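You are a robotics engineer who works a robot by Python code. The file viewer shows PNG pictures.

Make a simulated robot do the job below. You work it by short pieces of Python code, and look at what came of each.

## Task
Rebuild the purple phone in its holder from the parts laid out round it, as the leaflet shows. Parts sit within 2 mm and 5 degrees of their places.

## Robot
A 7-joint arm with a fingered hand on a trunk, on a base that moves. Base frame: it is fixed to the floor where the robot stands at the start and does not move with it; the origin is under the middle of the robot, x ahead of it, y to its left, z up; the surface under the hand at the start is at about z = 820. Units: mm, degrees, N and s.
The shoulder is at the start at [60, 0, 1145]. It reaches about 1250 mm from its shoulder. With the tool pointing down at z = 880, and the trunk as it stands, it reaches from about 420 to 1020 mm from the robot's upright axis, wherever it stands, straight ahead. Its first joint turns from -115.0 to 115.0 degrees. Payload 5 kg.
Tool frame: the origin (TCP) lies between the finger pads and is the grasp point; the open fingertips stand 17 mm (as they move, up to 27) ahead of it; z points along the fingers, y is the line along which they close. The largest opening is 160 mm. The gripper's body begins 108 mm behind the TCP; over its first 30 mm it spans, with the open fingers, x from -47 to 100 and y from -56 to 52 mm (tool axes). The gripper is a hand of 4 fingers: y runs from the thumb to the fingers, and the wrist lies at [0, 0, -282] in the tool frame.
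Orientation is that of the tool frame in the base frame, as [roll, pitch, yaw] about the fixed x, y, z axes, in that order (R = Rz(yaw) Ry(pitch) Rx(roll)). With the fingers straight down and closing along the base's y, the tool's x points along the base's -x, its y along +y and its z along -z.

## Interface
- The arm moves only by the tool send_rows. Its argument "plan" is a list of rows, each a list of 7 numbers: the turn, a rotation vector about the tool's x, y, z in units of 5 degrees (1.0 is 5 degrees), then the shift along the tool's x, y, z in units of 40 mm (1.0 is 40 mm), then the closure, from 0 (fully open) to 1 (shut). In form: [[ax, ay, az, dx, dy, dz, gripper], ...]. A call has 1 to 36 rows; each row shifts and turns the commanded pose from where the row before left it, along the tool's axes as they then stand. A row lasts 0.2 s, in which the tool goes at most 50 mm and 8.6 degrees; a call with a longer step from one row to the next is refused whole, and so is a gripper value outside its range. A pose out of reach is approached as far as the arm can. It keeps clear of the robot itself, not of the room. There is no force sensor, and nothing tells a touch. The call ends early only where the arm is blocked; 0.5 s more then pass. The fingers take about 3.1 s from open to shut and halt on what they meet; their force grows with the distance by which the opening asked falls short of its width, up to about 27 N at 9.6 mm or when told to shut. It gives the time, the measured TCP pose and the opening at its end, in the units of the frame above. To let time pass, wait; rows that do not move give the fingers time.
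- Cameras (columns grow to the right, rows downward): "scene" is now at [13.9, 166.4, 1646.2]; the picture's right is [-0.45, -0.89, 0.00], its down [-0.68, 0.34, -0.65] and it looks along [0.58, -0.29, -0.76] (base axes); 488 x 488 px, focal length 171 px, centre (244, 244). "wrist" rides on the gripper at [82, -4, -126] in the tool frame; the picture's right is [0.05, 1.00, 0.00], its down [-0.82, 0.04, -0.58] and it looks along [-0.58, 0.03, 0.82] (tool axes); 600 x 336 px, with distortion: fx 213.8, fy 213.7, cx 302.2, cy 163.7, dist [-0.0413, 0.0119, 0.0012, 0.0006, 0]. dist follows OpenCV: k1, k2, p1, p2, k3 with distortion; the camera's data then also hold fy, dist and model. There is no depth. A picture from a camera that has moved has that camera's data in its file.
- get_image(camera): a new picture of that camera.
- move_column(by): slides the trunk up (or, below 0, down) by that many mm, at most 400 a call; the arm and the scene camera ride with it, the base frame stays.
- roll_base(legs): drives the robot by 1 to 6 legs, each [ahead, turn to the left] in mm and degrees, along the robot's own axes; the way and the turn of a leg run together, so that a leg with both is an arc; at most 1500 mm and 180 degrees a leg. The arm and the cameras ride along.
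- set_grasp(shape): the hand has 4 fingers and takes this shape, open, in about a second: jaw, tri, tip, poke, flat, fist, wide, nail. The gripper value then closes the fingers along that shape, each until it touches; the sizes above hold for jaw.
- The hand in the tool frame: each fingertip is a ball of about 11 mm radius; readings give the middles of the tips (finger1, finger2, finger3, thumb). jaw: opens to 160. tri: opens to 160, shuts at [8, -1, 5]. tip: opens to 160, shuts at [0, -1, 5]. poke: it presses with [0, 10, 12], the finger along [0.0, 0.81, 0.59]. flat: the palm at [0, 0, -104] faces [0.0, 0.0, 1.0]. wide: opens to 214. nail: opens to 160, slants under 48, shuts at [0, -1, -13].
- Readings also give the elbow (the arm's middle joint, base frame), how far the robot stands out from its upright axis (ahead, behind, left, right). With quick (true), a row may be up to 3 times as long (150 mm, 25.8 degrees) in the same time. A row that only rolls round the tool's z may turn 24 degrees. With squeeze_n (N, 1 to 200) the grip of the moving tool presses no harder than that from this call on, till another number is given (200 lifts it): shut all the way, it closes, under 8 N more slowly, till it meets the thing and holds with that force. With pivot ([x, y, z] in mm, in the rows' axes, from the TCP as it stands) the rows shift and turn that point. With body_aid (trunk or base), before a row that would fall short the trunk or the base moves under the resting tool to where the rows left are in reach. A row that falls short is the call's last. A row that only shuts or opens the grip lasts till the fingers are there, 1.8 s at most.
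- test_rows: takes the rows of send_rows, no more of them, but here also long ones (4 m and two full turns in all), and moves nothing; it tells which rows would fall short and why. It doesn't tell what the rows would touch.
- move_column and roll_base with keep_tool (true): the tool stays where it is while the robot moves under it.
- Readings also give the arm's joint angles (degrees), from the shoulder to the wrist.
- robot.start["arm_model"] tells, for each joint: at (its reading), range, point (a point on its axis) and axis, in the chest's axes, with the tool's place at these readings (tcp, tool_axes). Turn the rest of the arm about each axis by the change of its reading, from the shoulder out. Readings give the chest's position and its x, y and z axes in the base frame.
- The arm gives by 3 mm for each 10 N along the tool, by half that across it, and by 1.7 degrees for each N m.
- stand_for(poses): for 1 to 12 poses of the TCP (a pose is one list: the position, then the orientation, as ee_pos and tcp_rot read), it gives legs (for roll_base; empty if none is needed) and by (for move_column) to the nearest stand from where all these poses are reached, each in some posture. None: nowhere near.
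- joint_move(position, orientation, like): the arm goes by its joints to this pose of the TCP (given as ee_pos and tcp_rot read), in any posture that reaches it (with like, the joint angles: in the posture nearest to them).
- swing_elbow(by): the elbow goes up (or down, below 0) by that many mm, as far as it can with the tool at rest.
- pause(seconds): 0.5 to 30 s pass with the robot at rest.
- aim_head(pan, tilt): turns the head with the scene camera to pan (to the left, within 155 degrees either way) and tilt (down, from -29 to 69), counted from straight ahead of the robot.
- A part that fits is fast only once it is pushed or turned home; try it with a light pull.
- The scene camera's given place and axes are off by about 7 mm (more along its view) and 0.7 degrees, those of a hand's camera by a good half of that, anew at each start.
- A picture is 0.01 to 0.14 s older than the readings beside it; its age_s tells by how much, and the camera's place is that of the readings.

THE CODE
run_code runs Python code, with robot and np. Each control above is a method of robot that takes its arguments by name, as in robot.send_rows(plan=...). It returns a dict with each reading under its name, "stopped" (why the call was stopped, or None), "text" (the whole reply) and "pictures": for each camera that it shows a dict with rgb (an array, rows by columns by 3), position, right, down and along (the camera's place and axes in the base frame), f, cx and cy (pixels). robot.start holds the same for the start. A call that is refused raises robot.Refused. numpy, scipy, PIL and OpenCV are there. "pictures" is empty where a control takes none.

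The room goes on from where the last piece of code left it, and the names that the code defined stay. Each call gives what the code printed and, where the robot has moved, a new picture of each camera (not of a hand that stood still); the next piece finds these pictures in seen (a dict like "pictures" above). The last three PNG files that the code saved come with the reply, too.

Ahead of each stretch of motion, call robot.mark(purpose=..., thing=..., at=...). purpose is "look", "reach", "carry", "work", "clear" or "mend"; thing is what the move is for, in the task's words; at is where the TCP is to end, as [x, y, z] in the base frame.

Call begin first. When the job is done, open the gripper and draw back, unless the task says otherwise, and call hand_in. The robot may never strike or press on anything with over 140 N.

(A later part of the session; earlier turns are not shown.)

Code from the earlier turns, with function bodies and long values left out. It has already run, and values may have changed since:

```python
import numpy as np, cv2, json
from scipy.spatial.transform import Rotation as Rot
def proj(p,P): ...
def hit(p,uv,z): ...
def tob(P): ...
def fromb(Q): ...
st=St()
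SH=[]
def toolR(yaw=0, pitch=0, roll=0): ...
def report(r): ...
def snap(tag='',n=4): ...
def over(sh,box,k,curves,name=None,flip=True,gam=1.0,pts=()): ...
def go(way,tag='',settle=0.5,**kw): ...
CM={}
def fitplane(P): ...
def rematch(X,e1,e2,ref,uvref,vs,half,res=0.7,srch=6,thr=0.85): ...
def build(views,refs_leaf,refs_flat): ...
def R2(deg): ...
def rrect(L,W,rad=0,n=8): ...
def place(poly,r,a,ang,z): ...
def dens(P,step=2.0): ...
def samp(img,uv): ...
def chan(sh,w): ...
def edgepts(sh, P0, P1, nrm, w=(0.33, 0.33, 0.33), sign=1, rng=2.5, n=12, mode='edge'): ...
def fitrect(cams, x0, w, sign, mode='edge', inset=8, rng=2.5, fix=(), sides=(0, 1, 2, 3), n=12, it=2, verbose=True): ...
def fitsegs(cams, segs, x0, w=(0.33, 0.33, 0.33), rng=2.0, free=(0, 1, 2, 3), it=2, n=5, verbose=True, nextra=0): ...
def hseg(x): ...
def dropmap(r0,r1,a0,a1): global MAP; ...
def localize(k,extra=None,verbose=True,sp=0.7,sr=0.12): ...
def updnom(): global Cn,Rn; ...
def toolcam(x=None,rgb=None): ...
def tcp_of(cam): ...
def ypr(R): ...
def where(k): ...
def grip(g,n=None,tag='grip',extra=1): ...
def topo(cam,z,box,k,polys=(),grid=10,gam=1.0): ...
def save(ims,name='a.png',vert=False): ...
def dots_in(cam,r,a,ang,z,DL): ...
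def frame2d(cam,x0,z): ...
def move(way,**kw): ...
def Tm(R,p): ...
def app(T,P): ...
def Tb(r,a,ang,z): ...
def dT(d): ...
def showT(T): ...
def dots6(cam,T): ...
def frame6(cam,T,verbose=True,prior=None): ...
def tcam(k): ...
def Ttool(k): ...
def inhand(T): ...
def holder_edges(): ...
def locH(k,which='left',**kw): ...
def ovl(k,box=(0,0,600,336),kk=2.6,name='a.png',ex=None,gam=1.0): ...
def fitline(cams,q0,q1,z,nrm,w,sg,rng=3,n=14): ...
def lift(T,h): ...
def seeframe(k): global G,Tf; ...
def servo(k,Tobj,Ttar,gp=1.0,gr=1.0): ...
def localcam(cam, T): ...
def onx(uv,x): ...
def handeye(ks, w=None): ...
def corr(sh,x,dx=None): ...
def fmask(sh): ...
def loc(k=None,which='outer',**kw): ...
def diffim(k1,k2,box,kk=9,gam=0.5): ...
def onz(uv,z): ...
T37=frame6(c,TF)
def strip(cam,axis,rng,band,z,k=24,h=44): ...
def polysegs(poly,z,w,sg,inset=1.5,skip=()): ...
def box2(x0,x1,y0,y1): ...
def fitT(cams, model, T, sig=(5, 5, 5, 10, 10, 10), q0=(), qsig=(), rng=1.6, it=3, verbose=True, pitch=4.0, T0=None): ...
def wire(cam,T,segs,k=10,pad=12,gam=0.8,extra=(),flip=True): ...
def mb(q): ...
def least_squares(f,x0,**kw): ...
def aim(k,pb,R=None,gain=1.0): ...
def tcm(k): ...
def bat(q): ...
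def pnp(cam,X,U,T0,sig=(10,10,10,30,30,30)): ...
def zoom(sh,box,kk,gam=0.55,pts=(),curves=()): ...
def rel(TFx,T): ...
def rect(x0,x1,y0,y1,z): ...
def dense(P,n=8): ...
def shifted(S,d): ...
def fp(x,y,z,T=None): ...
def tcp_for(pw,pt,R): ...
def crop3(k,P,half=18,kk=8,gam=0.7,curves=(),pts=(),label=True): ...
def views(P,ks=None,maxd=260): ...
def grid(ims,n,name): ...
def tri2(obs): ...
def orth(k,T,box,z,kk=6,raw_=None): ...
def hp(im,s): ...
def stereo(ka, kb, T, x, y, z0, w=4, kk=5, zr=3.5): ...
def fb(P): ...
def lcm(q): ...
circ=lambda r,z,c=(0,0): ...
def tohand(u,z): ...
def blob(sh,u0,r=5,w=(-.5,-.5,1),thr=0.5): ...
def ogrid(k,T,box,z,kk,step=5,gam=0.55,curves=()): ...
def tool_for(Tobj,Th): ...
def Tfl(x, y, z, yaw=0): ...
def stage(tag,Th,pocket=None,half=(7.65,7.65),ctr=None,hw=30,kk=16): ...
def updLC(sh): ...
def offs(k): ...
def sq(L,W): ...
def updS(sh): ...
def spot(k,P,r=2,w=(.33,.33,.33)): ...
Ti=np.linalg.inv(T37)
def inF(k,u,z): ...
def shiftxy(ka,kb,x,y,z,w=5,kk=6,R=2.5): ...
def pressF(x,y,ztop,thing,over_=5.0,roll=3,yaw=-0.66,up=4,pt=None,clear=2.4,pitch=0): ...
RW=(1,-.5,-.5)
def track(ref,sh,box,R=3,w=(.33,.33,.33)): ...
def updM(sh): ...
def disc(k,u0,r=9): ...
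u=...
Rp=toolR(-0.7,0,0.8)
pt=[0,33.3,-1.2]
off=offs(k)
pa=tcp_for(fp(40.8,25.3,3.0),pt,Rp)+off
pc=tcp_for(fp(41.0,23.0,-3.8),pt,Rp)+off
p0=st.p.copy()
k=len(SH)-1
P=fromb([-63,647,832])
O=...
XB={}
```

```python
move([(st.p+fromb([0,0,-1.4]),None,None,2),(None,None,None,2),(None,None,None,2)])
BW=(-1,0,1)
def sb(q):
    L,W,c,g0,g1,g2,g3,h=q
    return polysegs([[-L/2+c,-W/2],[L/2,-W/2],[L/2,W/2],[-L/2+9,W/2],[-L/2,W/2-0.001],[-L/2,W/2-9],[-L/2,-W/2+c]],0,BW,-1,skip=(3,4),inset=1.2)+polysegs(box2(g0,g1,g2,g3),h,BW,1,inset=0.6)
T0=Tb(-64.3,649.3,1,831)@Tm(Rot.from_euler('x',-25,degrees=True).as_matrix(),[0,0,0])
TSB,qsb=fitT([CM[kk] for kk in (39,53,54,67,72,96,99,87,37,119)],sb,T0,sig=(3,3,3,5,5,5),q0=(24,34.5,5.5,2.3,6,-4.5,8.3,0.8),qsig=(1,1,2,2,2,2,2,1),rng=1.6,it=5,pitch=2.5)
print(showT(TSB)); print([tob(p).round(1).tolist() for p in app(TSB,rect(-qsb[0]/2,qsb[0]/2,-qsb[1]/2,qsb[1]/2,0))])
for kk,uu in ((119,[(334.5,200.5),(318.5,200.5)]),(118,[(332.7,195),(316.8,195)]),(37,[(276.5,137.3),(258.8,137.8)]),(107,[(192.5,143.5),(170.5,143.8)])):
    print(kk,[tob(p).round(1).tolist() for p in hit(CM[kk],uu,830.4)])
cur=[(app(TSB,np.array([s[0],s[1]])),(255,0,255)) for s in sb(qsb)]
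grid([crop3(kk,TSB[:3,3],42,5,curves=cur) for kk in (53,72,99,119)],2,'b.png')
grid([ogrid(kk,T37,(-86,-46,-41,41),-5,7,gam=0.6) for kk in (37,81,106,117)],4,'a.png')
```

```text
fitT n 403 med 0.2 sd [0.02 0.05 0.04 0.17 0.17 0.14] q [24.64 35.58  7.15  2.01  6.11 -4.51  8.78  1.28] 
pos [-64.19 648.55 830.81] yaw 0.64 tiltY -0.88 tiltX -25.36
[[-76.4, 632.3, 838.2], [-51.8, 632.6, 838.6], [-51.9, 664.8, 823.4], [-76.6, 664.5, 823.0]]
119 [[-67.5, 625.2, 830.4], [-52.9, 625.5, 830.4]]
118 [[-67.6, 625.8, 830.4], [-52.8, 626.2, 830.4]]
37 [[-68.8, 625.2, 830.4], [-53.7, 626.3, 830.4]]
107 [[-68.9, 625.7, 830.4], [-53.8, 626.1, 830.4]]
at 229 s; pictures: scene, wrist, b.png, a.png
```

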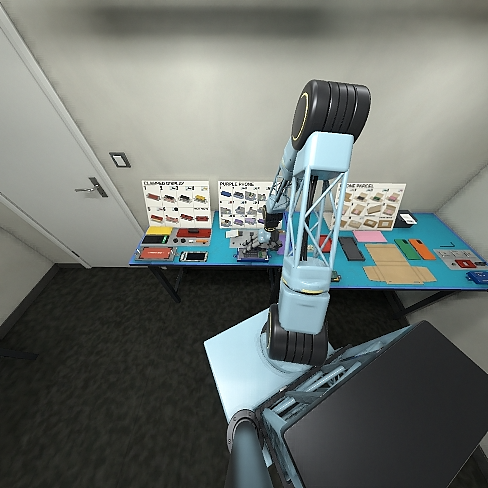

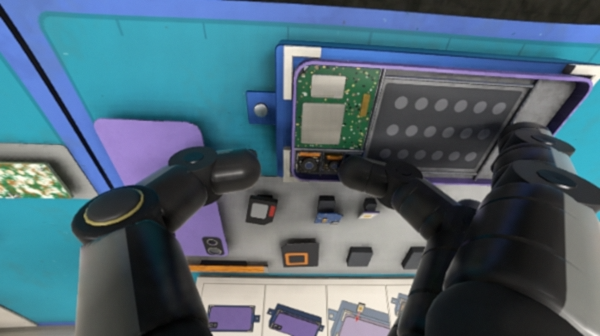

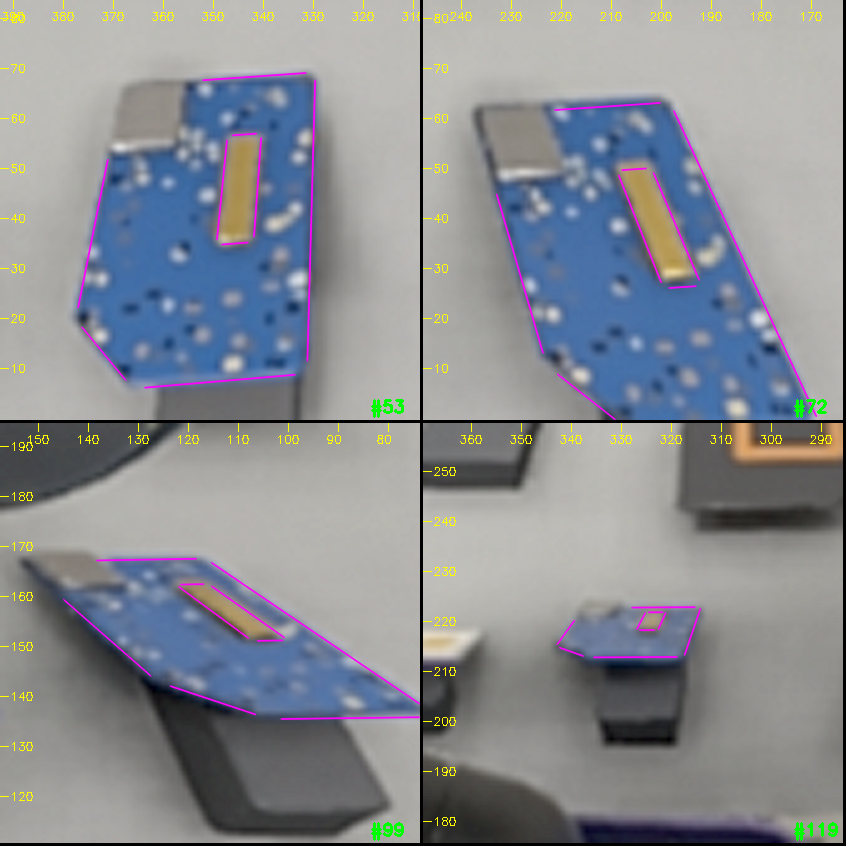

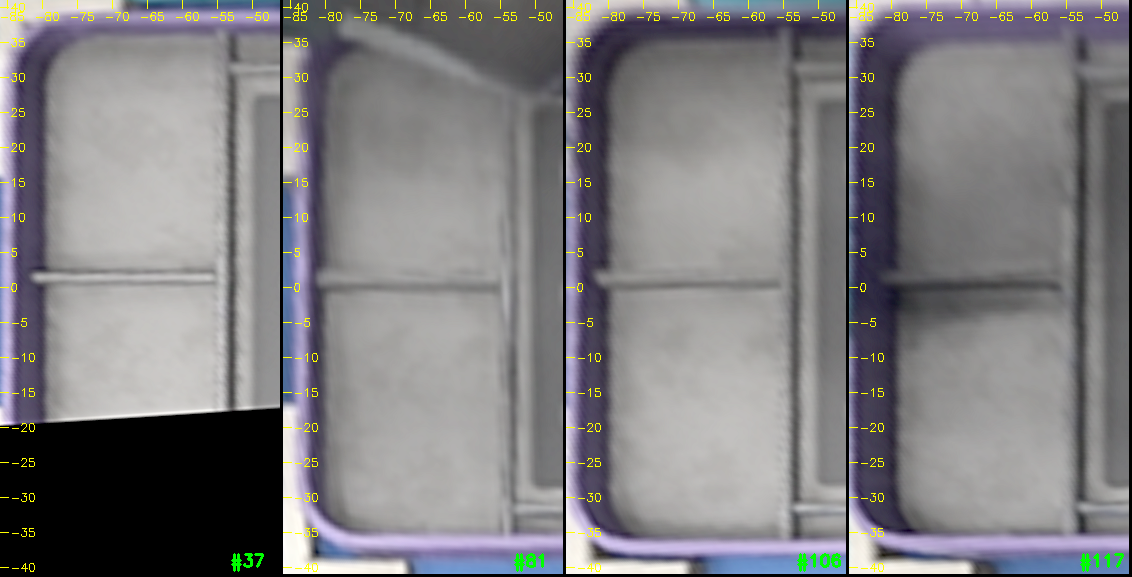

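```python
robot.mark(purpose='clear',thing='red coin motor',at=[float(x) for x in st.p+fromb([-15,18,27])])
sh=go([(st.p+fromb([0,0,9]),None,None,4.5),(st.p+fromb([-16,18,27]),toolR(0,-3,1.5),0.74,14)],'after MO',settle=0)
k=len(SH)-1; loc(k,'outer')
Tn=Tfl(41.35,23.7,-2.95); pk=[(app(Tn,circ(4.6,0)),(255,255,0))]
save([crop3(k,fp(46,22,-2),25,11,curves=pk,gam=0.55,label=False),crop3(k,fp(46,22,-2),25,11,gam=0.55,label=False)],'b.png')
u,d=disc(k,proj(CM[k],Tn[:3,3][None])[0]); print(inF(k,u,-2.95),d,d[1]/d[0],app(Ti,CM[k]['position']))
Rg=toolR(1.5,-17,4)
pg=tcp_for(app(TSB,np.array([-12.2,3.5,-2.8])),[0,12.0,-0.9],Rg); print(tob(pg))
up=-Rg[:,2]; offm=fromb([1.2,-0.5,0.5])
robot.mark(purpose='reach',thing='blue sub-board',at=[float(x) for x in pg])
sh=go([(fromb([-60,640,876]),toolR(1.5,-13,3.5),0.80,20,4),(pg+offm+up*28,Rg,0.83,14,4),(pg+offm+up*15,None,0.84,7)],'SB hover')
k=len(SH)-1; loc(k,'outer'); print(st.last['fingertips'])
TSB2=fitT([CM[k]],lambda q:sb(qsb),TSB,sig=(3,3,0.3,1,1,3),rng=1.6,it=3,pitch=2.5); print(showT(TSB2)); print(inhand(np.linalg.inv(Ttool(k))@TSB2))
cur=[(app(TSB,np.array([s[0],s[1]])),(255,0,255)) for s in sb(qsb)]
save([crop3(k,TSB[:3,3],45,10,curves=cur,gam=0.7,label=False)],'a.png')
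```

```text
t 230.4 stopped None | bench [-48.2 582.7 874.7] err(b) [-0.3 -1.9 -0.2] rot err [ 0.12  0.01 -0.4 ] open 41.4 j [33.9, 31.8, 10.6, 121.8, -8.2, 29.8, -81.3]
shot 120 after MO
loc 120 [ 0.23  0.44 -0.89  0.18 -0.03  0.16] +- [0.15 0.15 0.09 0.04 0.04 0.02] n 23 leaf 7 med 0.25 edges 144 0.13
TCP(vision) [-49.71 583.74 875.84] [ 0.11 -3.    1.48] | cmd [-47.92 584.64 874.89] [ 0.  -3.   1.5] | diff [-1.79 -0.9   0.94] | read-vis [ 1.54 -1.01 -1.14]
[40.56883791 23.45996795] [9.92092119 9.18581643] 0.9259035785806077 [ 65.87256865 -33.14017751 142.81280823]
[-64.42691516 650.17875922 824.93050337]
t 233.0 stopped None | bench [-61.9 653.7 840.4] err(b) [ 0.4 -0.4  0.7] rot err [ 0.3  -0.1  -0.01] open 26.3 j [34.0, 46.2, 12.4, 100.1, -6.2, 51.5, -84.0]
shot 121 SB hover
loc 121 [-0.82  0.21 -0.33  0.26 -0.08  0.11] +- [0.18 0.19 0.09 0.05 0.06 0.03] n 16 leaf 0 med 0.28 edges 81 0.1
TCP(vision) [-63.62 654.85 839.87] [  1.44 -17.26   3.72] | cmd [-62.3  654.08 839.74] [  1.5 -17.    4. ] | diff [-1.33  0.77  0.13] | read-vis [ 1.76 -1.17  0.53]
[[30.8, 121.8, -12.1], [0.1, 23.6, -11.9], [-30.4, 124.8, -15.1], [0.4, -25.7, -13.9]]
fitT n 43 med 0.13 sd [0.05 0.22 0.26 0.37 0.73 0.36] q [] 
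pos [-64.04 649.08 830.53] yaw 0.25 tiltY -0.63 tiltX -25.23
in tool: pos [ 2.73 -0.13 10.64] ang [-91.33  -3.97  -7.89]
at 233 s; pictures: scene, wrist, b.png, a.png
```

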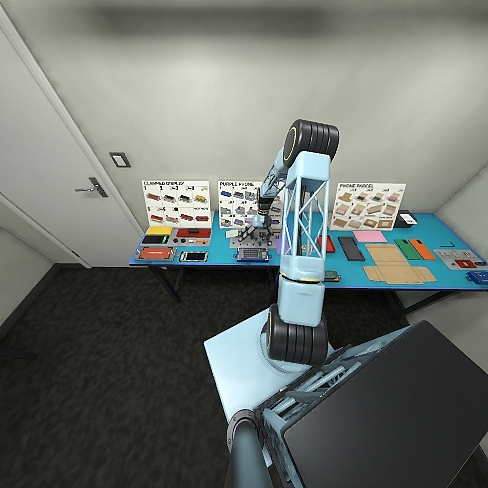

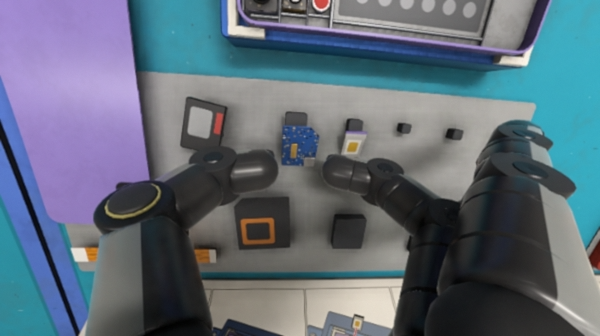

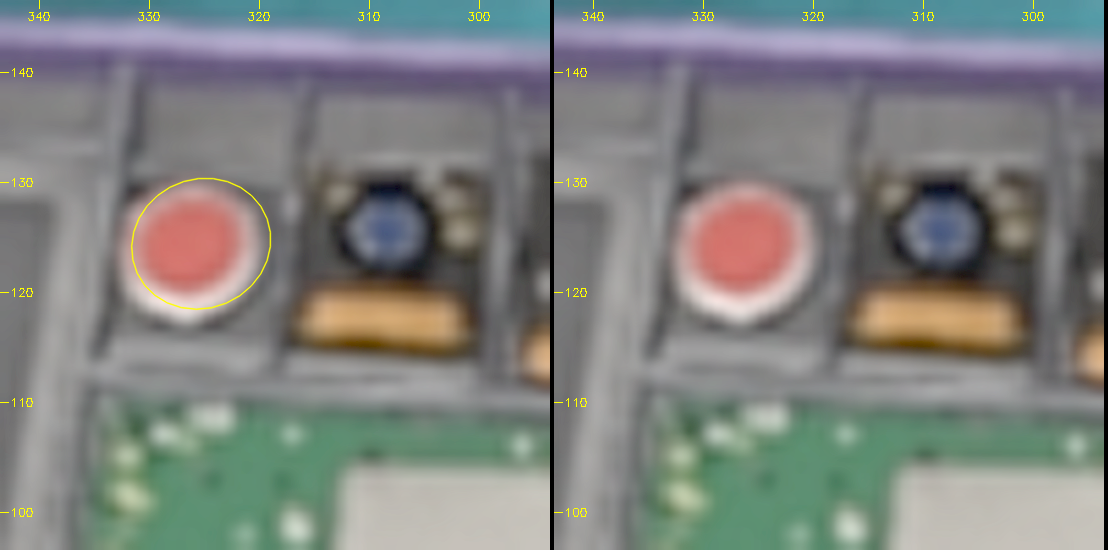

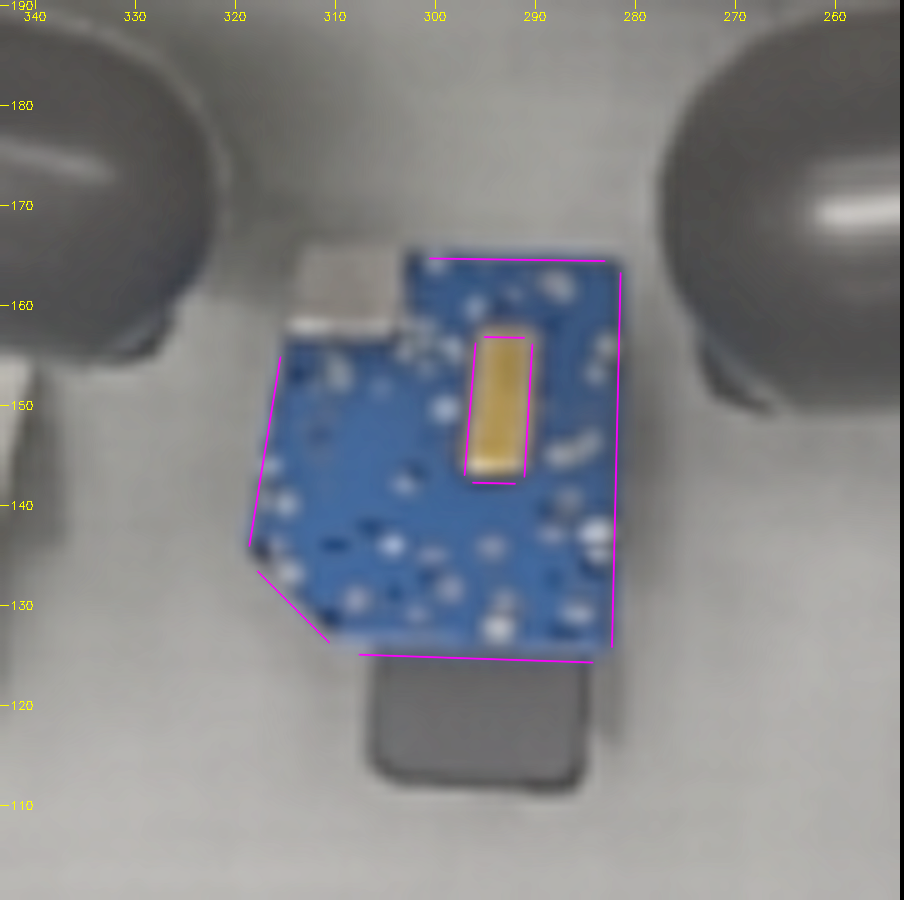

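```python
TSBm=TSB.copy(); TSBm[:3,3]=(TSB[:3,3]+TSB2[:3,3])/2
pg=tcp_for(app(TSBm,np.array([-12.2,3.5,-2.7])),[0,12.0,-0.9],Rg)
pc,Rc=aim(121,tob(pg),Rg); pc=pc+fromb([0,0,0.4])
sh=go([(pc+up*5,Rc,None,4),(pc,None,None,2.2)],'SB straddle')
k=len(SH)-1; loc(k,'outer'); print(st.last['fingertips']); print(tob(pg))
TSB3=fitT([CM[k]],lambda q:sb(qsb),TSBm,sig=(3,3,0.3,1,1,3),rng=1.6,it=3,pitch=2.5); print(showT(TSB3)); print(inhand(np.linalg.inv(Ttool(k))@TSB3))
print('tips',[tob(p).round(1).tolist() for p in app(Ttool(k),np.array(st.last['fingertips'],float))])
save([crop3(k,TSB[:3,3],45,10,curves=cur,gam=0.7,label=False)],'a.png')
```

```text
t 235.1 stopped None | bench [-61.7 648.7 823.1] err(b) [ 1.3 -1.  -2.1] rot err [ 0.02  0.17 -0.12] open 26.3 j [34.3, 47.3, 12.5, 100.7, -6.2, 49.9, -84.3]
shot 122 SB straddle
loc 122 [-1.01  0.87  0.85  0.16 -0.18  0.19] +- [0.17 0.2  0.12 0.06 0.06 0.03] n 13 leaf 0 med 0.28 edges 79 0.08
TCP(vision) [-63.81 650.56 824.5 ] [  1.6  -17.19   4.25] | cmd [-63.03 649.72 825.15] [  1.56 -16.74   4.28] | diff [-0.78  0.84 -0.66] | read-vis [ 2.08 -1.85 -1.4 ]
[[30.8, 121.8, -12.1], [0.1, 23.6, -11.9], [-30.4, 124.8, -15.1], [0.4, -25.7, -13.9]]
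[-64.35684662 650.48654369 824.88226698]
fitT n 35 med 0.2 sd [0.06 0.24 0.26 0.34 0.77 0.41] q [] 
pos [-64.13 649.02 830.71] yaw 0.08 tiltY -0.12 tiltX -25.06
in tool: pos [ 3.3   0.76 -5.44] ang [-91.49  -3.92  -7.77]
tips [[-183.7, 624.0, 853.7], [-86.6, 653.9, 837.5], [-188.1, 683.3, 838.7], [-37.3, 654.5, 836.0]]
at 235 s; pictures: scene, wrist, a.png
```

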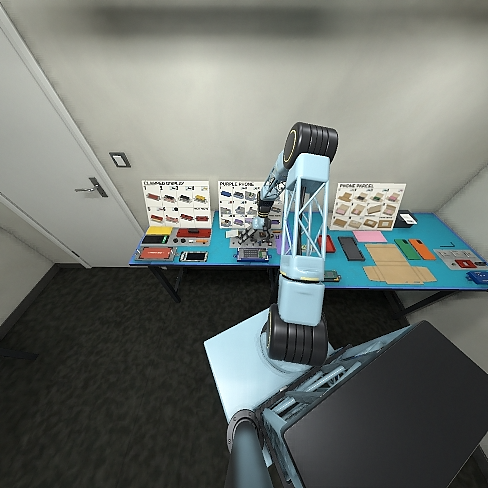

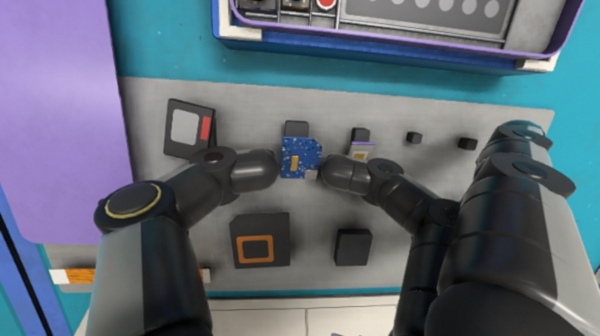

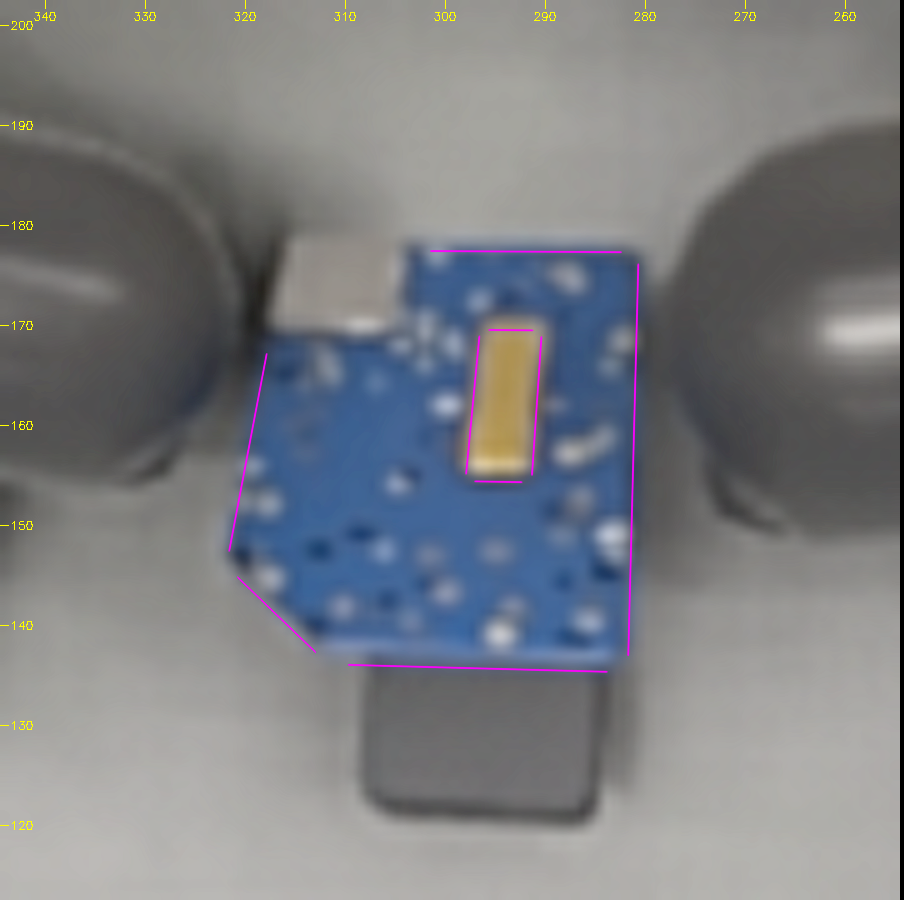

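```python
sh=grip(0.97,1.5,'grip SB',1)
r=robot.pause(seconds=0.8); st.last=r; report(r); print(r['fingertips'])
sh=snap('g'); k=len(SH)-1; loc(k,'outer')
TSB4=fitT([CM[k]],lambda q:sb(qsb),TSB3,sig=(3,3,1,4,3,3),rng=2,it=4,pitch=2.5); print(showT(TSB4)); print(inhand(np.linalg.inv(Ttool(k))@TSB4))
save([crop3(k,TSB[:3,3],45,10,curves=cur,gam=0.7,label=False)],'a.png')
```

```text
t 236.2 stopped None | bench [-61.7 649.1 823.5] err(b) [ 1.3 -0.7 -1.7] rot err [ 0.02  0.17 -0.12] open 18.2 j [34.3, 47.3, 12.5, 100.6, -6.2, 50.0, -84.3]
tips [[29.4, 118.9, -10.3], [-0.1, 18.6, -12.3], [-30.5, 118.9, -10.4], [0.3, -22.3, -14.1]]
shot 123 grip SB
t 237.0 stopped None | bench [-61.6 649.1 823.6] err(b) [ 1.4 -0.6 -1.6] rot err [ 0.02  0.17 -0.12] open 18.0 j [34.3, 47.3, 12.5, 100.6, -6.2, 50.0, -84.3]
[[30.3, 117.6, -8.7], [-0.1, 18.6, -12.3], [-30.8, 118.0, -9.9], [0.3, -22.3, -14.1]]
loc 124 [-0.43  0.49  0.86  0.29 -0.09  0.12] +- [0.17 0.2  0.11 0.06 0.06 0.03] n 14 leaf 0 med 0.31 edges 78 0.1
TCP(vision) [-63.68 650.97 825.08] [  1.59 -17.24   4.24] | cmd [-63.03 649.72 825.15] [  1.56 -16.74   4.28] | diff [-0.65  1.25 -0.08] | read-vis [ 2.07 -1.86 -1.48]
fitT n 29 med 0.17 sd [0.08 0.61 0.73 0.6  1.24 0.48] q [] 
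pos [-64.19 649.51 829.81] yaw -0.62 tiltY 2.79 tiltX -23.79
in tool: pos [ 2.78  0.86 -4.04] ang [-91.28  -0.92  -6.44]
at 237 s; pictures: scene, wrist, a.png
```

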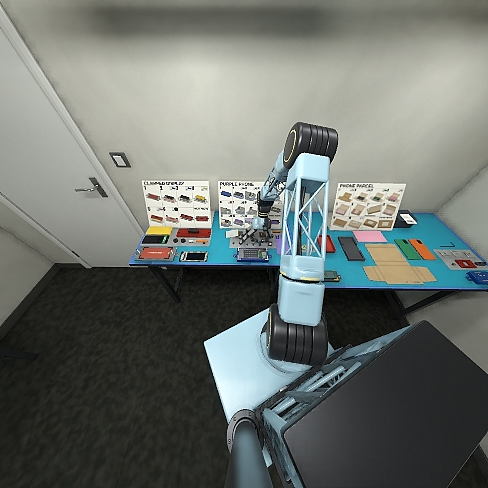

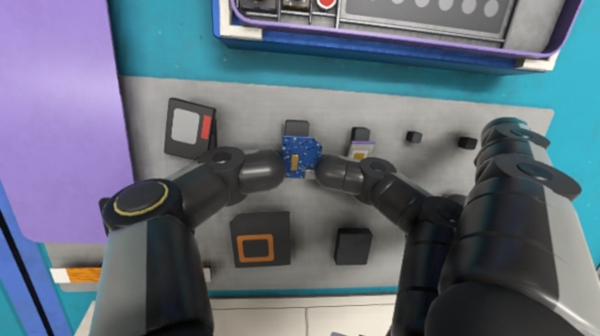

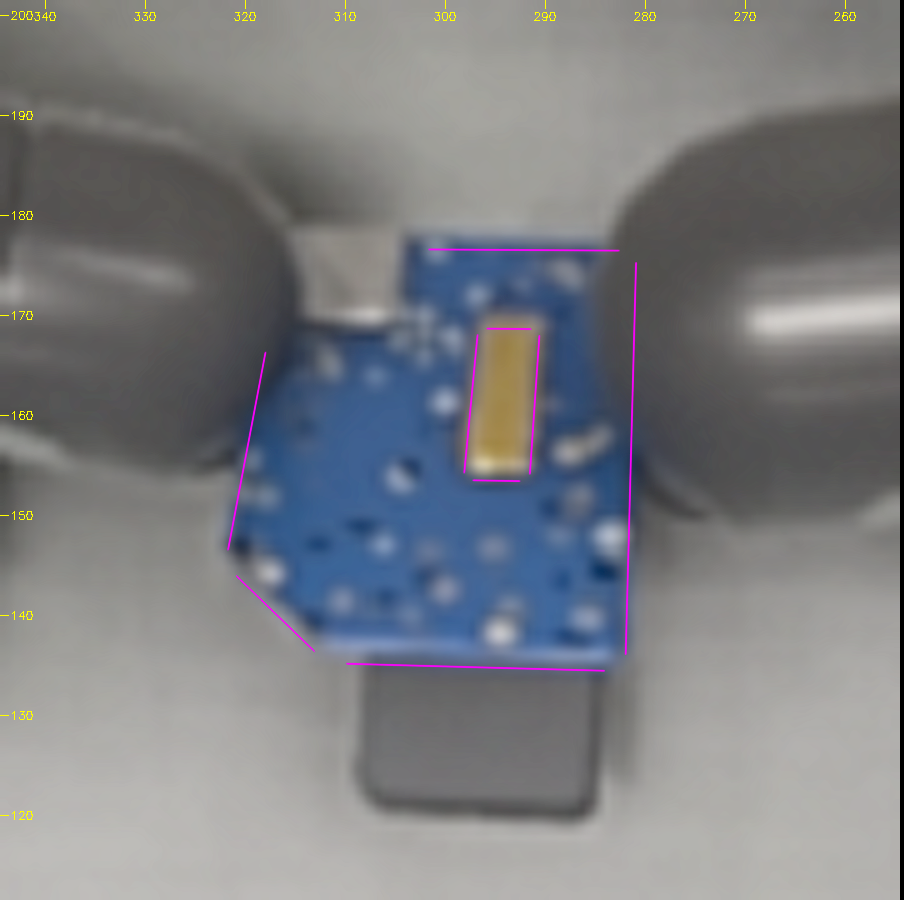

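```python
robot.mark(purpose='carry',thing='blue sub-board',at=[float(x) for x in fp(-67.8,-17.9,1)])
p0=st.p.copy()
sh=go([(p0,None,None,1),(p0,None,None,1),(p0,None,None,1),(p0+up*3.6,None,None,0.6),(p0+up*10,None,None,2)],'lift SB',squeeze_n=3.5)
k=len(SH)-1; loc(k,'outer'); print(st.last['fingertips'])
Th0=np.linalg.inv(Ttool(124))@TSB4; Th0=Tm(np.array([[0,-1,0],[-1,0,0],[0,0,-1.]]),[3.3,0.3,-2.2])
ThB=fitT([tcm(k)],lambda q:sb(qsb),Th0,sig=(3,3,1.5,6,3,4),rng=2.5,it=4,pitch=2.5); print(inhand(ThB)); print(showT(Ttool(k)@ThB))
cur=[(app(Ttool(k)@ThB,np.array([s[0],s[1]])),(255,0,255)) for s in sb(qsb)]
save([crop3(k,(Ttool(k)@ThB)[:3,3],45,10,curves=cur,gam=0.7,label=False)],'a.png')
```

```text
t 240.5 stopped None | bench [-61.4 651.  833.6] err(b) [ 1.  -1.7 -1.1] rot err [ 0.02  0.17 -0.12] open 4.8 j [34.4, 46.5, 12.6, 100.5, -6.1, 50.9, -84.4]
shot 125 lift SB
loc 125 [ 0.08  0.37  0.17  0.23 -0.1  -0.02] +- [0.18 0.2  0.11 0.06 0.06 0.03] n 12 leaf 0 med 0.26 edges 81 0.11
TCP(vision) [-63.76 652.48 834.36] [  1.58 -17.18   4.14] | cmd [-62.41 652.65 834.69] [  1.56 -16.74   4.28] | diff [-1.35 -0.17 -0.33] | read-vis [ 2.34 -1.49 -0.76]
[[29.7, 123.3, -15.2], [0.5, 12.5, -12.4], [-30.5, 123.9, -14.7], [0.6, -15.8, -14.3]]
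fitT n 13 med 0.29 sd [0.34 0.71 1.07 2.4  2.62 1.68] q [] 
in tool: pos [ 1.08 -1.92 -0.49] ang [-95.73   2.08  -1.63]
pos [-61.79 651.61 835.01] yaw -5.75 tiltY 4.22 tiltX -19.19
at 240 s; pictures: scene, wrist, a.png
```

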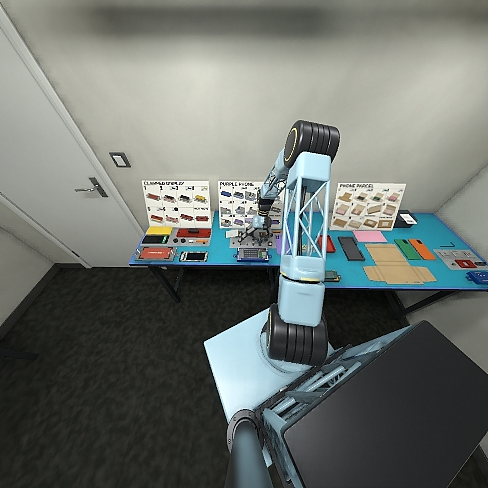

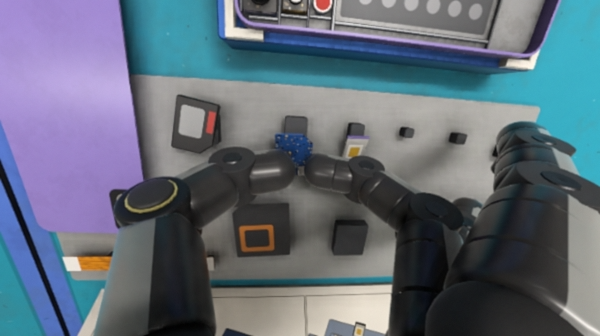

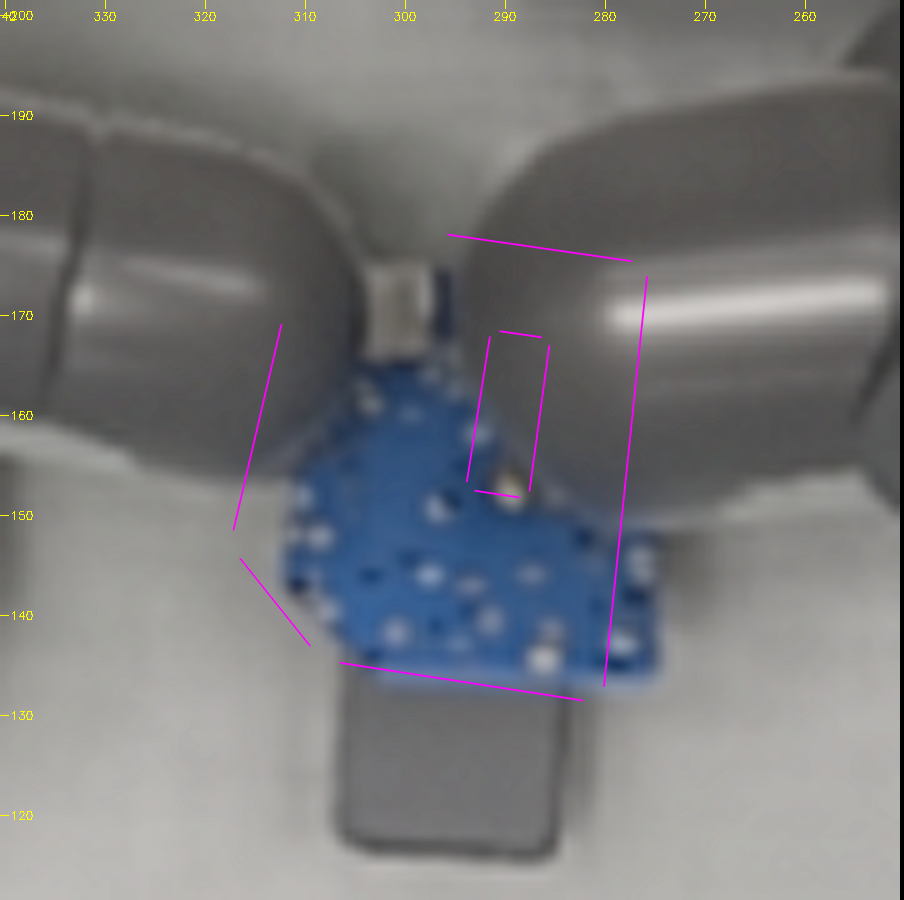

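```python
Rg=toolR(1.5,-22,2.5); up=-Rg[:,2]
robot.mark(purpose='mend',thing='blue sub-board',at=[float(x) for x in st.p+fromb([4,0,-8])])
sh=go([(st.p+fromb([4,0.5,1.5]),Rg,0.85,2,2.5)],'SB reopen',settle=0.6)
k=len(SH)-1; loc(k,'outer'); print(st.last['fingertips'])
T0=TSBm.copy(); T0[:3,3]+=fromb([4.5,0.3,0])
TSB5=fitT([CM[k]],lambda q:sb(qsb),T0,sig=(3,3,0.7,2,2,5),rng=2.5,it=5,pitch=2.5,verbose=2); print(showT(TSB5)); print(inhand(np.linalg.inv(Ttool(k))@TSB5))
cur=[(app(TSB5,np.array([s[0],s[1]])),(255,0,255)) for s in sb(qsb)]
save([crop3(k,TSB5[:3,3],45,10,curves=cur,gam=0.7,label=False)],'a.png')
```

```text
t 242.3 stopped None | bench [-58.2 650.8 836.2] err(b) [ 0.2 -2.3  0. ] rot err [-0.03 -0.09 -0.19] open 21.6 j [33.1, 48.6, 11.7, 96.4, -6.8, 57.8, -83.6]
shot 126 SB reopen
loc 126 [-0.28  0.51 -0.46  0.25  0.01  0.11] +- [0.18 0.21 0.1  0.06 0.06 0.03] n 13 leaf 0 med 0.3 edges 79 0.08
TCP(vision) [-59.65 652.66 836.21] [  1.55 -22.17   2.56] | cmd [-58.41 653.15 836.19] [  1.5 -22.    2.5] | diff [-1.24 -0.49  0.02] | read-vis [ 1.44 -1.86 -0.01]
[[29.7, 123.3, -15.2], [0.0, 21.9, -12.0], [-29.6, 124.9, -14.9], [0.3, -23.2, -14.7]]
fitT n 35 med 0.12 sd [0.06 0.33 0.47 0.52 1.21 0.47] q [] [(0, 0, 0.2), (0, 1, -0.1), (0, 2, 0.0), (0, 3, -0.0), (0, 4, -0.4), (0, 5, -0.1), (0, 6, -0.1), (0, 7, 0.0), (0, 8, -0.1)]
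pos [-59.87 651.79 829.42] yaw 1.79 tiltY -0.17 tiltX -21.40
in tool: pos [-1.77 -0.04  6.62] ang [-89.84  -2.8    0.77]
at 242 s; pictures: scene, wrist, a.png
```

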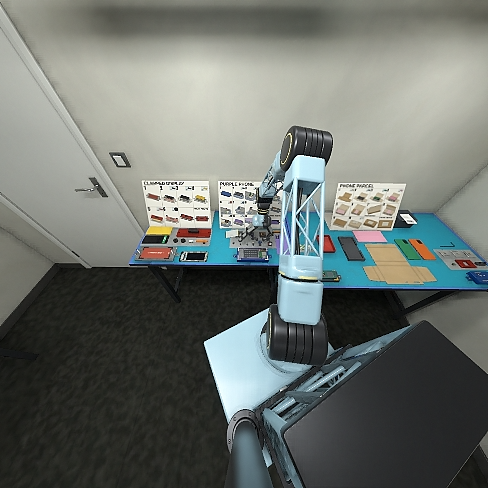

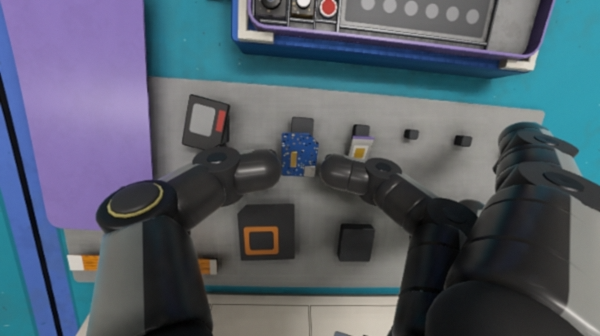

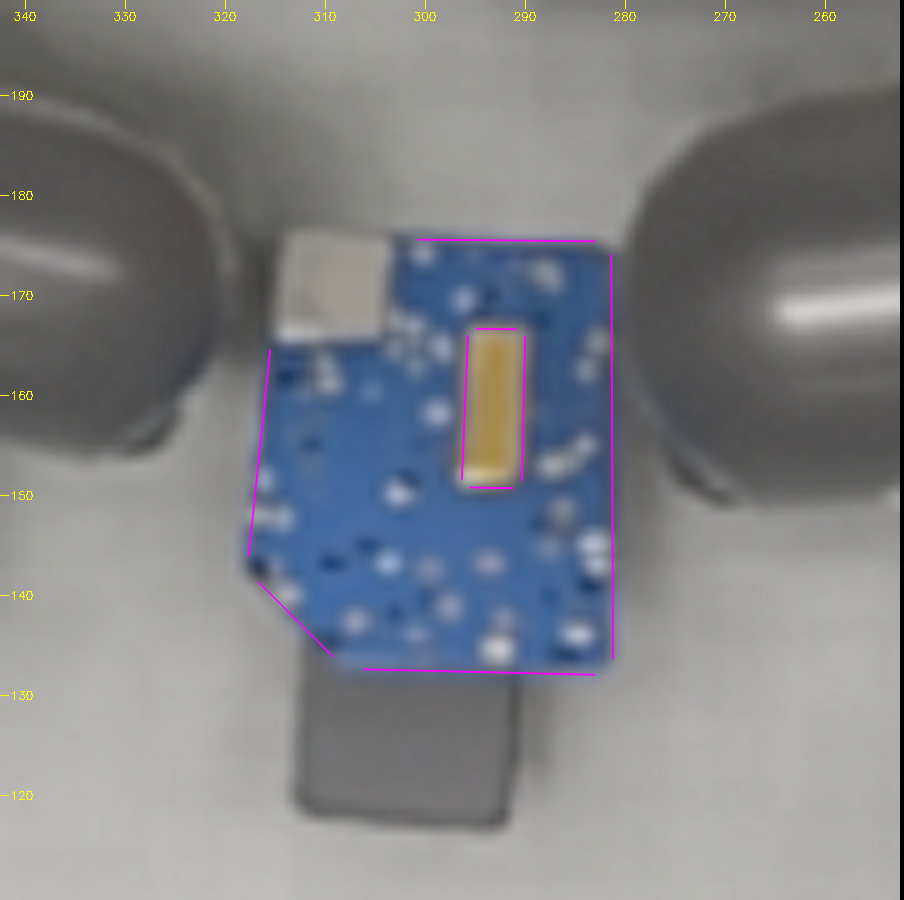

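```python
Rg=toolR(1.8,-20.3,2.5); up=-Rg[:,2]
pg=tcp_for(app(TSB5,np.array([0,1.5,0])),[0,0.7,-3.5],Rg); print(tob(pg))
pc,Rc=aim(126,tob(pg),Rg); pc=pc+fromb([-0.2,-0.6,0.3])
sh=go([(pc+up*5,Rc,0.83,3),(pc,None,None,2.0)],'SB straddle2')
k=len(SH)-1; loc(k,'outer'); print(st.last['fingertips'])
TSB6=fitT([CM[126],CM[k]],lambda q:sb(qsb),TSB5,sig=(3,3,0.3,0.7,1,3),rng=1.6,it=3,pitch=2.5); print(showT(TSB6)); print(inhand(np.linalg.inv(Ttool(k))@TSB6))
print('tips',[tob(p).round(1).tolist() for p in app(Ttool(k),np.array(st.last['fingertips'],float))])
save([crop3(k,TSB5[:3,3],45,10,curves=cur,gam=0.7,label=False)],'a.png')
```

```text
[-59.33086042 651.98447913 825.56221719]
t 244.1 stopped None | bench [-56.  651.3 825.7] err(b) [ 2.3 -0.6 -0.1] rot err [-0.04  0.28 -0.03] open 25.8 j [33.2, 48.7, 11.6, 97.6, -7.2, 55.0, -83.5]
shot 127 SB straddle2
loc 127 [-0.63 -0.65  0.08  0.37 -0.    0.15] +- [0.15 0.21 0.1  0.06 0.06 0.02] n 14 leaf 0 med 0.21 edges 79 0.1
TCP(vision) [-58.58 652.51 826.54] [  1.54 -20.68   2.51] | cmd [-58.29 651.87 825.84] [  1.75 -20.13   2.45] | diff [-0.29  0.64  0.7 ] | read-vis [ 2.61 -1.26 -0.84]
[[29.7, 123.3, -15.2], [-0.3, 24.2, -11.5], [-29.6, 124.9, -14.9], [-0.3, -26.1, -14.6]]
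fitT n 77 med 0.14 sd [0.03 0.15 0.23 0.28 0.67 0.24] q [] 
pos [-59.92 651.83 829.26] yaw 1.92 tiltY 0.20 tiltX -21.12
in tool: pos [ 1.56  1.46 -2.25] ang [-89.58  -2.46  -0.45]
tips [[-180.5, 628.7, 856.3], [-82.4, 656.6, 838.2], [-183.6, 684.1, 835.1], [-32.0, 658.3, 839.0]]
at 244 s; pictures: scene, wrist, a.png
```

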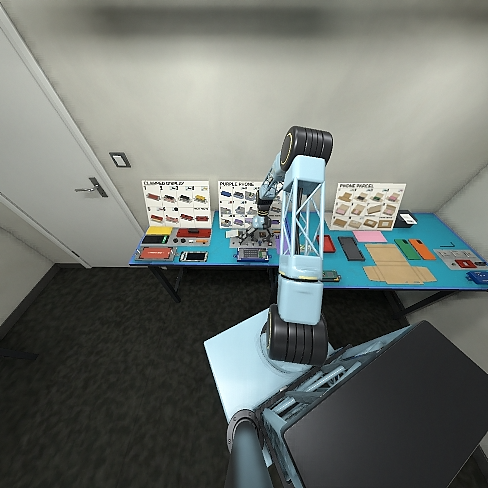

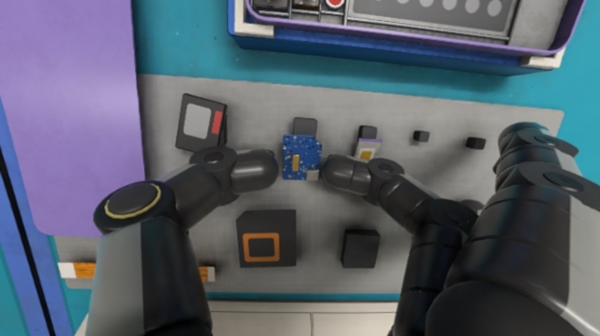

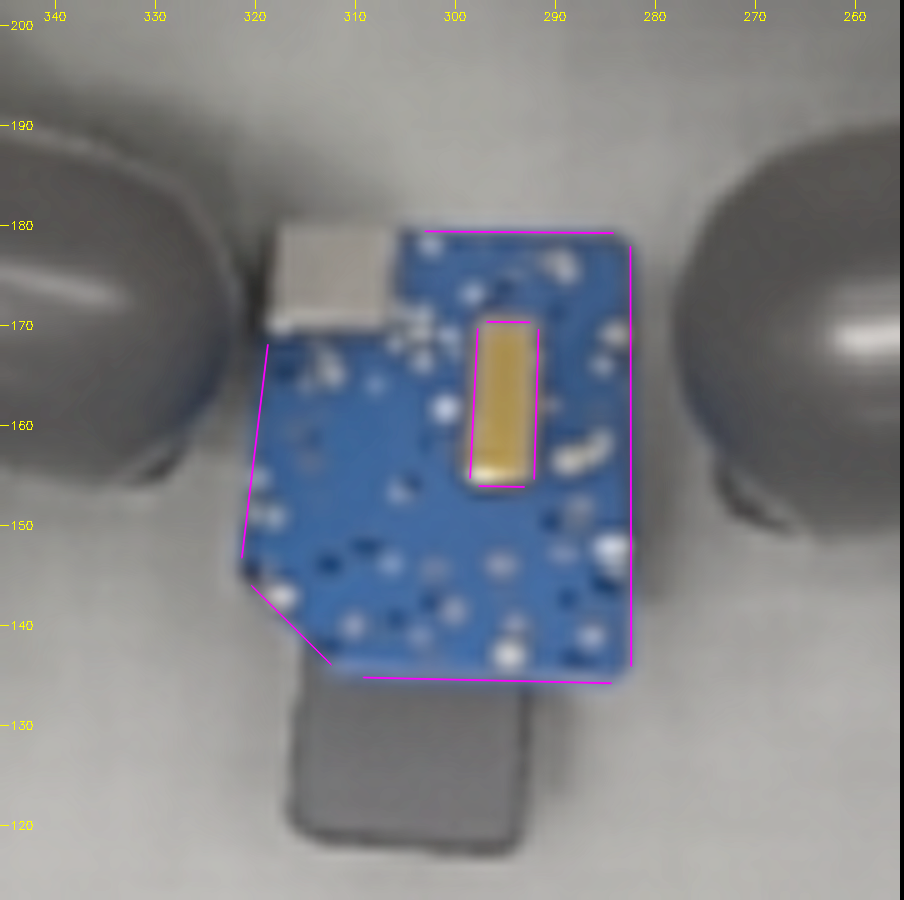

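```python
sh=go([(st.p-up*1.3+fromb([-0.6,0,0]),None,None,2.0)],'SB straddle3')
k=len(SH)-1; loc(k,'outer'); Tr=np.linalg.inv(Ttool(k))@TSB6; print(inhand(Tr))
if -4.2<Tr[2,3]<-3.05:
    sh=grip(0.97,2.5,'grip SB',1)
    r=robot.pause(seconds=0.8); st.last=r; report(r); print(r['fingertips'])
    sh=snap('g'); k=len(SH)-1; loc(k,'outer'); print(inhand(np.linalg.inv(Ttool(k))@TSB6))
    TSB7=fitT([CM[k]],lambda q:sb(qsb),TSB6,sig=(3,3,1,3,3,3),rng=2,it=4,pitch=2.5); print(showT(TSB7)); print(inhand(np.linalg.inv(Ttool(k))@TSB7))
save([crop3(k,TSB5[:3,3],40,12,curves=cur,gam=0.7,label=False)],'a.png')
```

```text
t 245.2 stopped None | bench [-55.8 649.9 824.4] err(b) [ 3.1 -1.6 -0.2] rot err [-0.04  0.28 -0.03] open 25.8 j [33.1, 48.8, 11.6, 97.7, -7.2, 54.8, -83.4]
shot 128 SB straddle3
loc 128 [ 0.28 -0.42 -0.16  0.35  0.    0.13] +- [0.16 0.21 0.1  0.07 0.06 0.03] n 14 leaf 0 med 0.34 edges 79 0.08
TCP(vision) [-59.55 651.65 825.18] [  1.55 -20.69   2.5 ] | cmd [-58.94 651.42 824.62] [  1.75 -20.13   2.45] | diff [-0.61  0.23  0.56] | read-vis [ 3.71 -1.78 -0.78]
in tool: pos [ 1.26  0.54 -3.86] ang [-89.59  -2.45  -0.44]
t 246.3 stopped None | bench [-59.3 651.3 825.5] err(b) [-0.4 -0.2  0.9] rot err [-0.5   0.08 -0.14] open 15.8 j [33.4, 48.7, 11.8, 97.8, -6.9, 54.7, -83.7]
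tips [[29.5, 118.5, -8.4], [-0.5, 17.1, -13.3], [-29.9, 118.5, -10.2], [0.4, -20.5, -13.5]]
shot 129 grip SB
t 247.1 stopped None | bench [-58.7 651.1 825.5] err(b) [ 0.2 -0.3  0.9] rot err [-0.37  0.27  0.06] open 15.1 j [33.3, 48.7, 11.8, 97.7, -7.0, 54.7, -83.7]
[[30.1, 112.9, -5.4], [0.1, 17.1, -12.1], [-30.0, 120.3, -11.1], [0.4, -20.5, -13.5]]
loc 130 [-0.61 -0.81 -0.12  0.36 -0.13  0.13] +- [0.16 0.21 0.1  0.07 0.06 0.02] n 14 leaf 0 med 0.25 edges 78 0.09
TCP(vision) [-60.34 651.95 826.17] [  1.7  -20.63   2.86] | cmd [-58.94 651.42 824.62] [  1.75 -20.13   2.45] | diff [-1.41  0.53  1.55] | read-vis [ 1.65 -0.83 -0.67]
in tool: pos [ 1.22 -0.28 -2.86] ang [-89.72  -2.76  -0.5 ]
fitT n 24 med 0.1 sd [0.08 0.47 0.74 0.68 1.53 0.52] q [] 
pos [-60.25 651.91 829.37] yaw 0.53 tiltY 1.71 tiltX -20.08
in tool: pos [ 1.17  0.06 -2.98] ang [-90.49  -0.85   0.59]
at 247 s; pictures: scene, wrist, a.png
```

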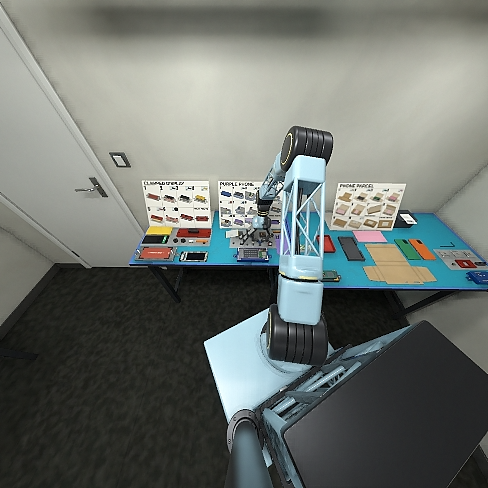

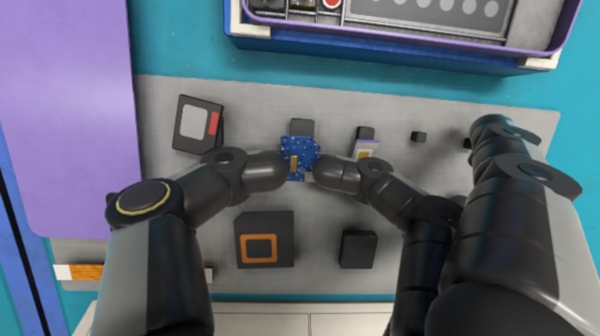

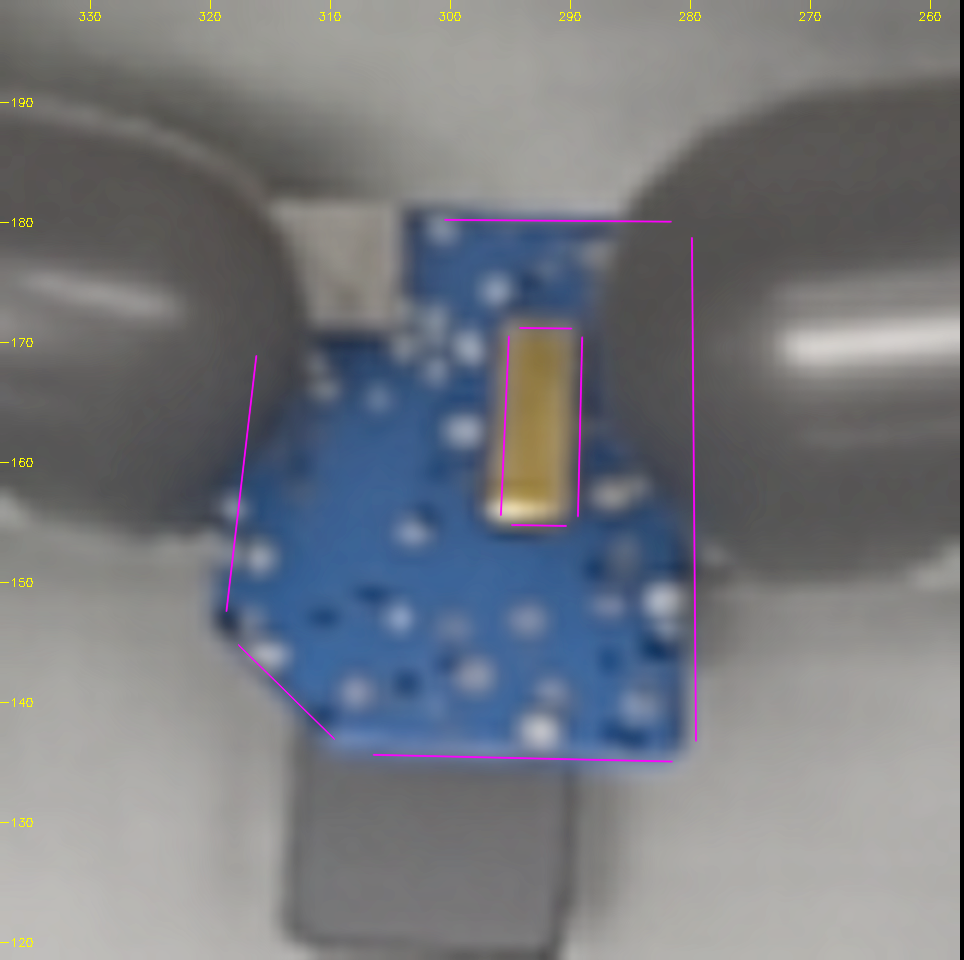

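```python
robot.mark(purpose='carry',thing='blue sub-board',at=[float(x) for x in fp(-67.8,-17.9,1)])
sh=go([(st.p+up*3.2,None,None,0.55)],'lift SB2')
k=len(SH)-1; loc(k,'outer'); print(st.last['fingertips'])
TSB8=fitT([CM[k]],lambda q:sb(qsb),TSB7,sig=(3,3,1.5,3,3,3),rng=2,it=4,pitch=2.5); print(showT(TSB8)); print(inhand(np.linalg.inv(Ttool(k))@TSB8))
save([crop3(k,TSB5[:3,3],40,12,curves=cur,gam=0.7,label=False)],'a.png')
```

```text
t 249.3 stopped None | bench [-57.  651.2 828.5] err(b) [ 1.8 -1.4  0.9] rot err [-0.21  0.27  0.15] open 11.7 j [33.2, 48.6, 11.7, 97.5, -7.1, 55.1, -83.5]
shot 131 lift SB2
loc 131 [ 0.4  -0.67  0.34  0.37 -0.02  0.08] +- [0.15 0.21 0.1  0.06 0.05 0.02] n 14 leaf 0 med 0.32 edges 78 0.1
TCP(vision) [-59.46 653.4  828.77] [  1.59 -20.66   2.59] | cmd [-58.83 652.53 827.62] [  1.75 -20.13   2.45] | diff [-0.62  0.86  1.15] | read-vis [ 2.41 -2.23 -0.27]
[[30.1, 112.9, -5.4], [0.0, 15.9, -11.9], [-29.8, 120.2, -10.2], [0.1, -17.3, -14.6]]
fitT n 21 med 0.35 sd [0.16 0.49 0.83 1.81 1.73 0.87] q [] 
pos [-59.32 650.66 829.74] yaw -5.78 tiltY -4.16 tiltX -22.49
in tool: pos [ 2.9  -0.06  0.05] ang [-98.37  -3.86  -1.63]
at 249 s; pictures: scene, wrist, a.png
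```

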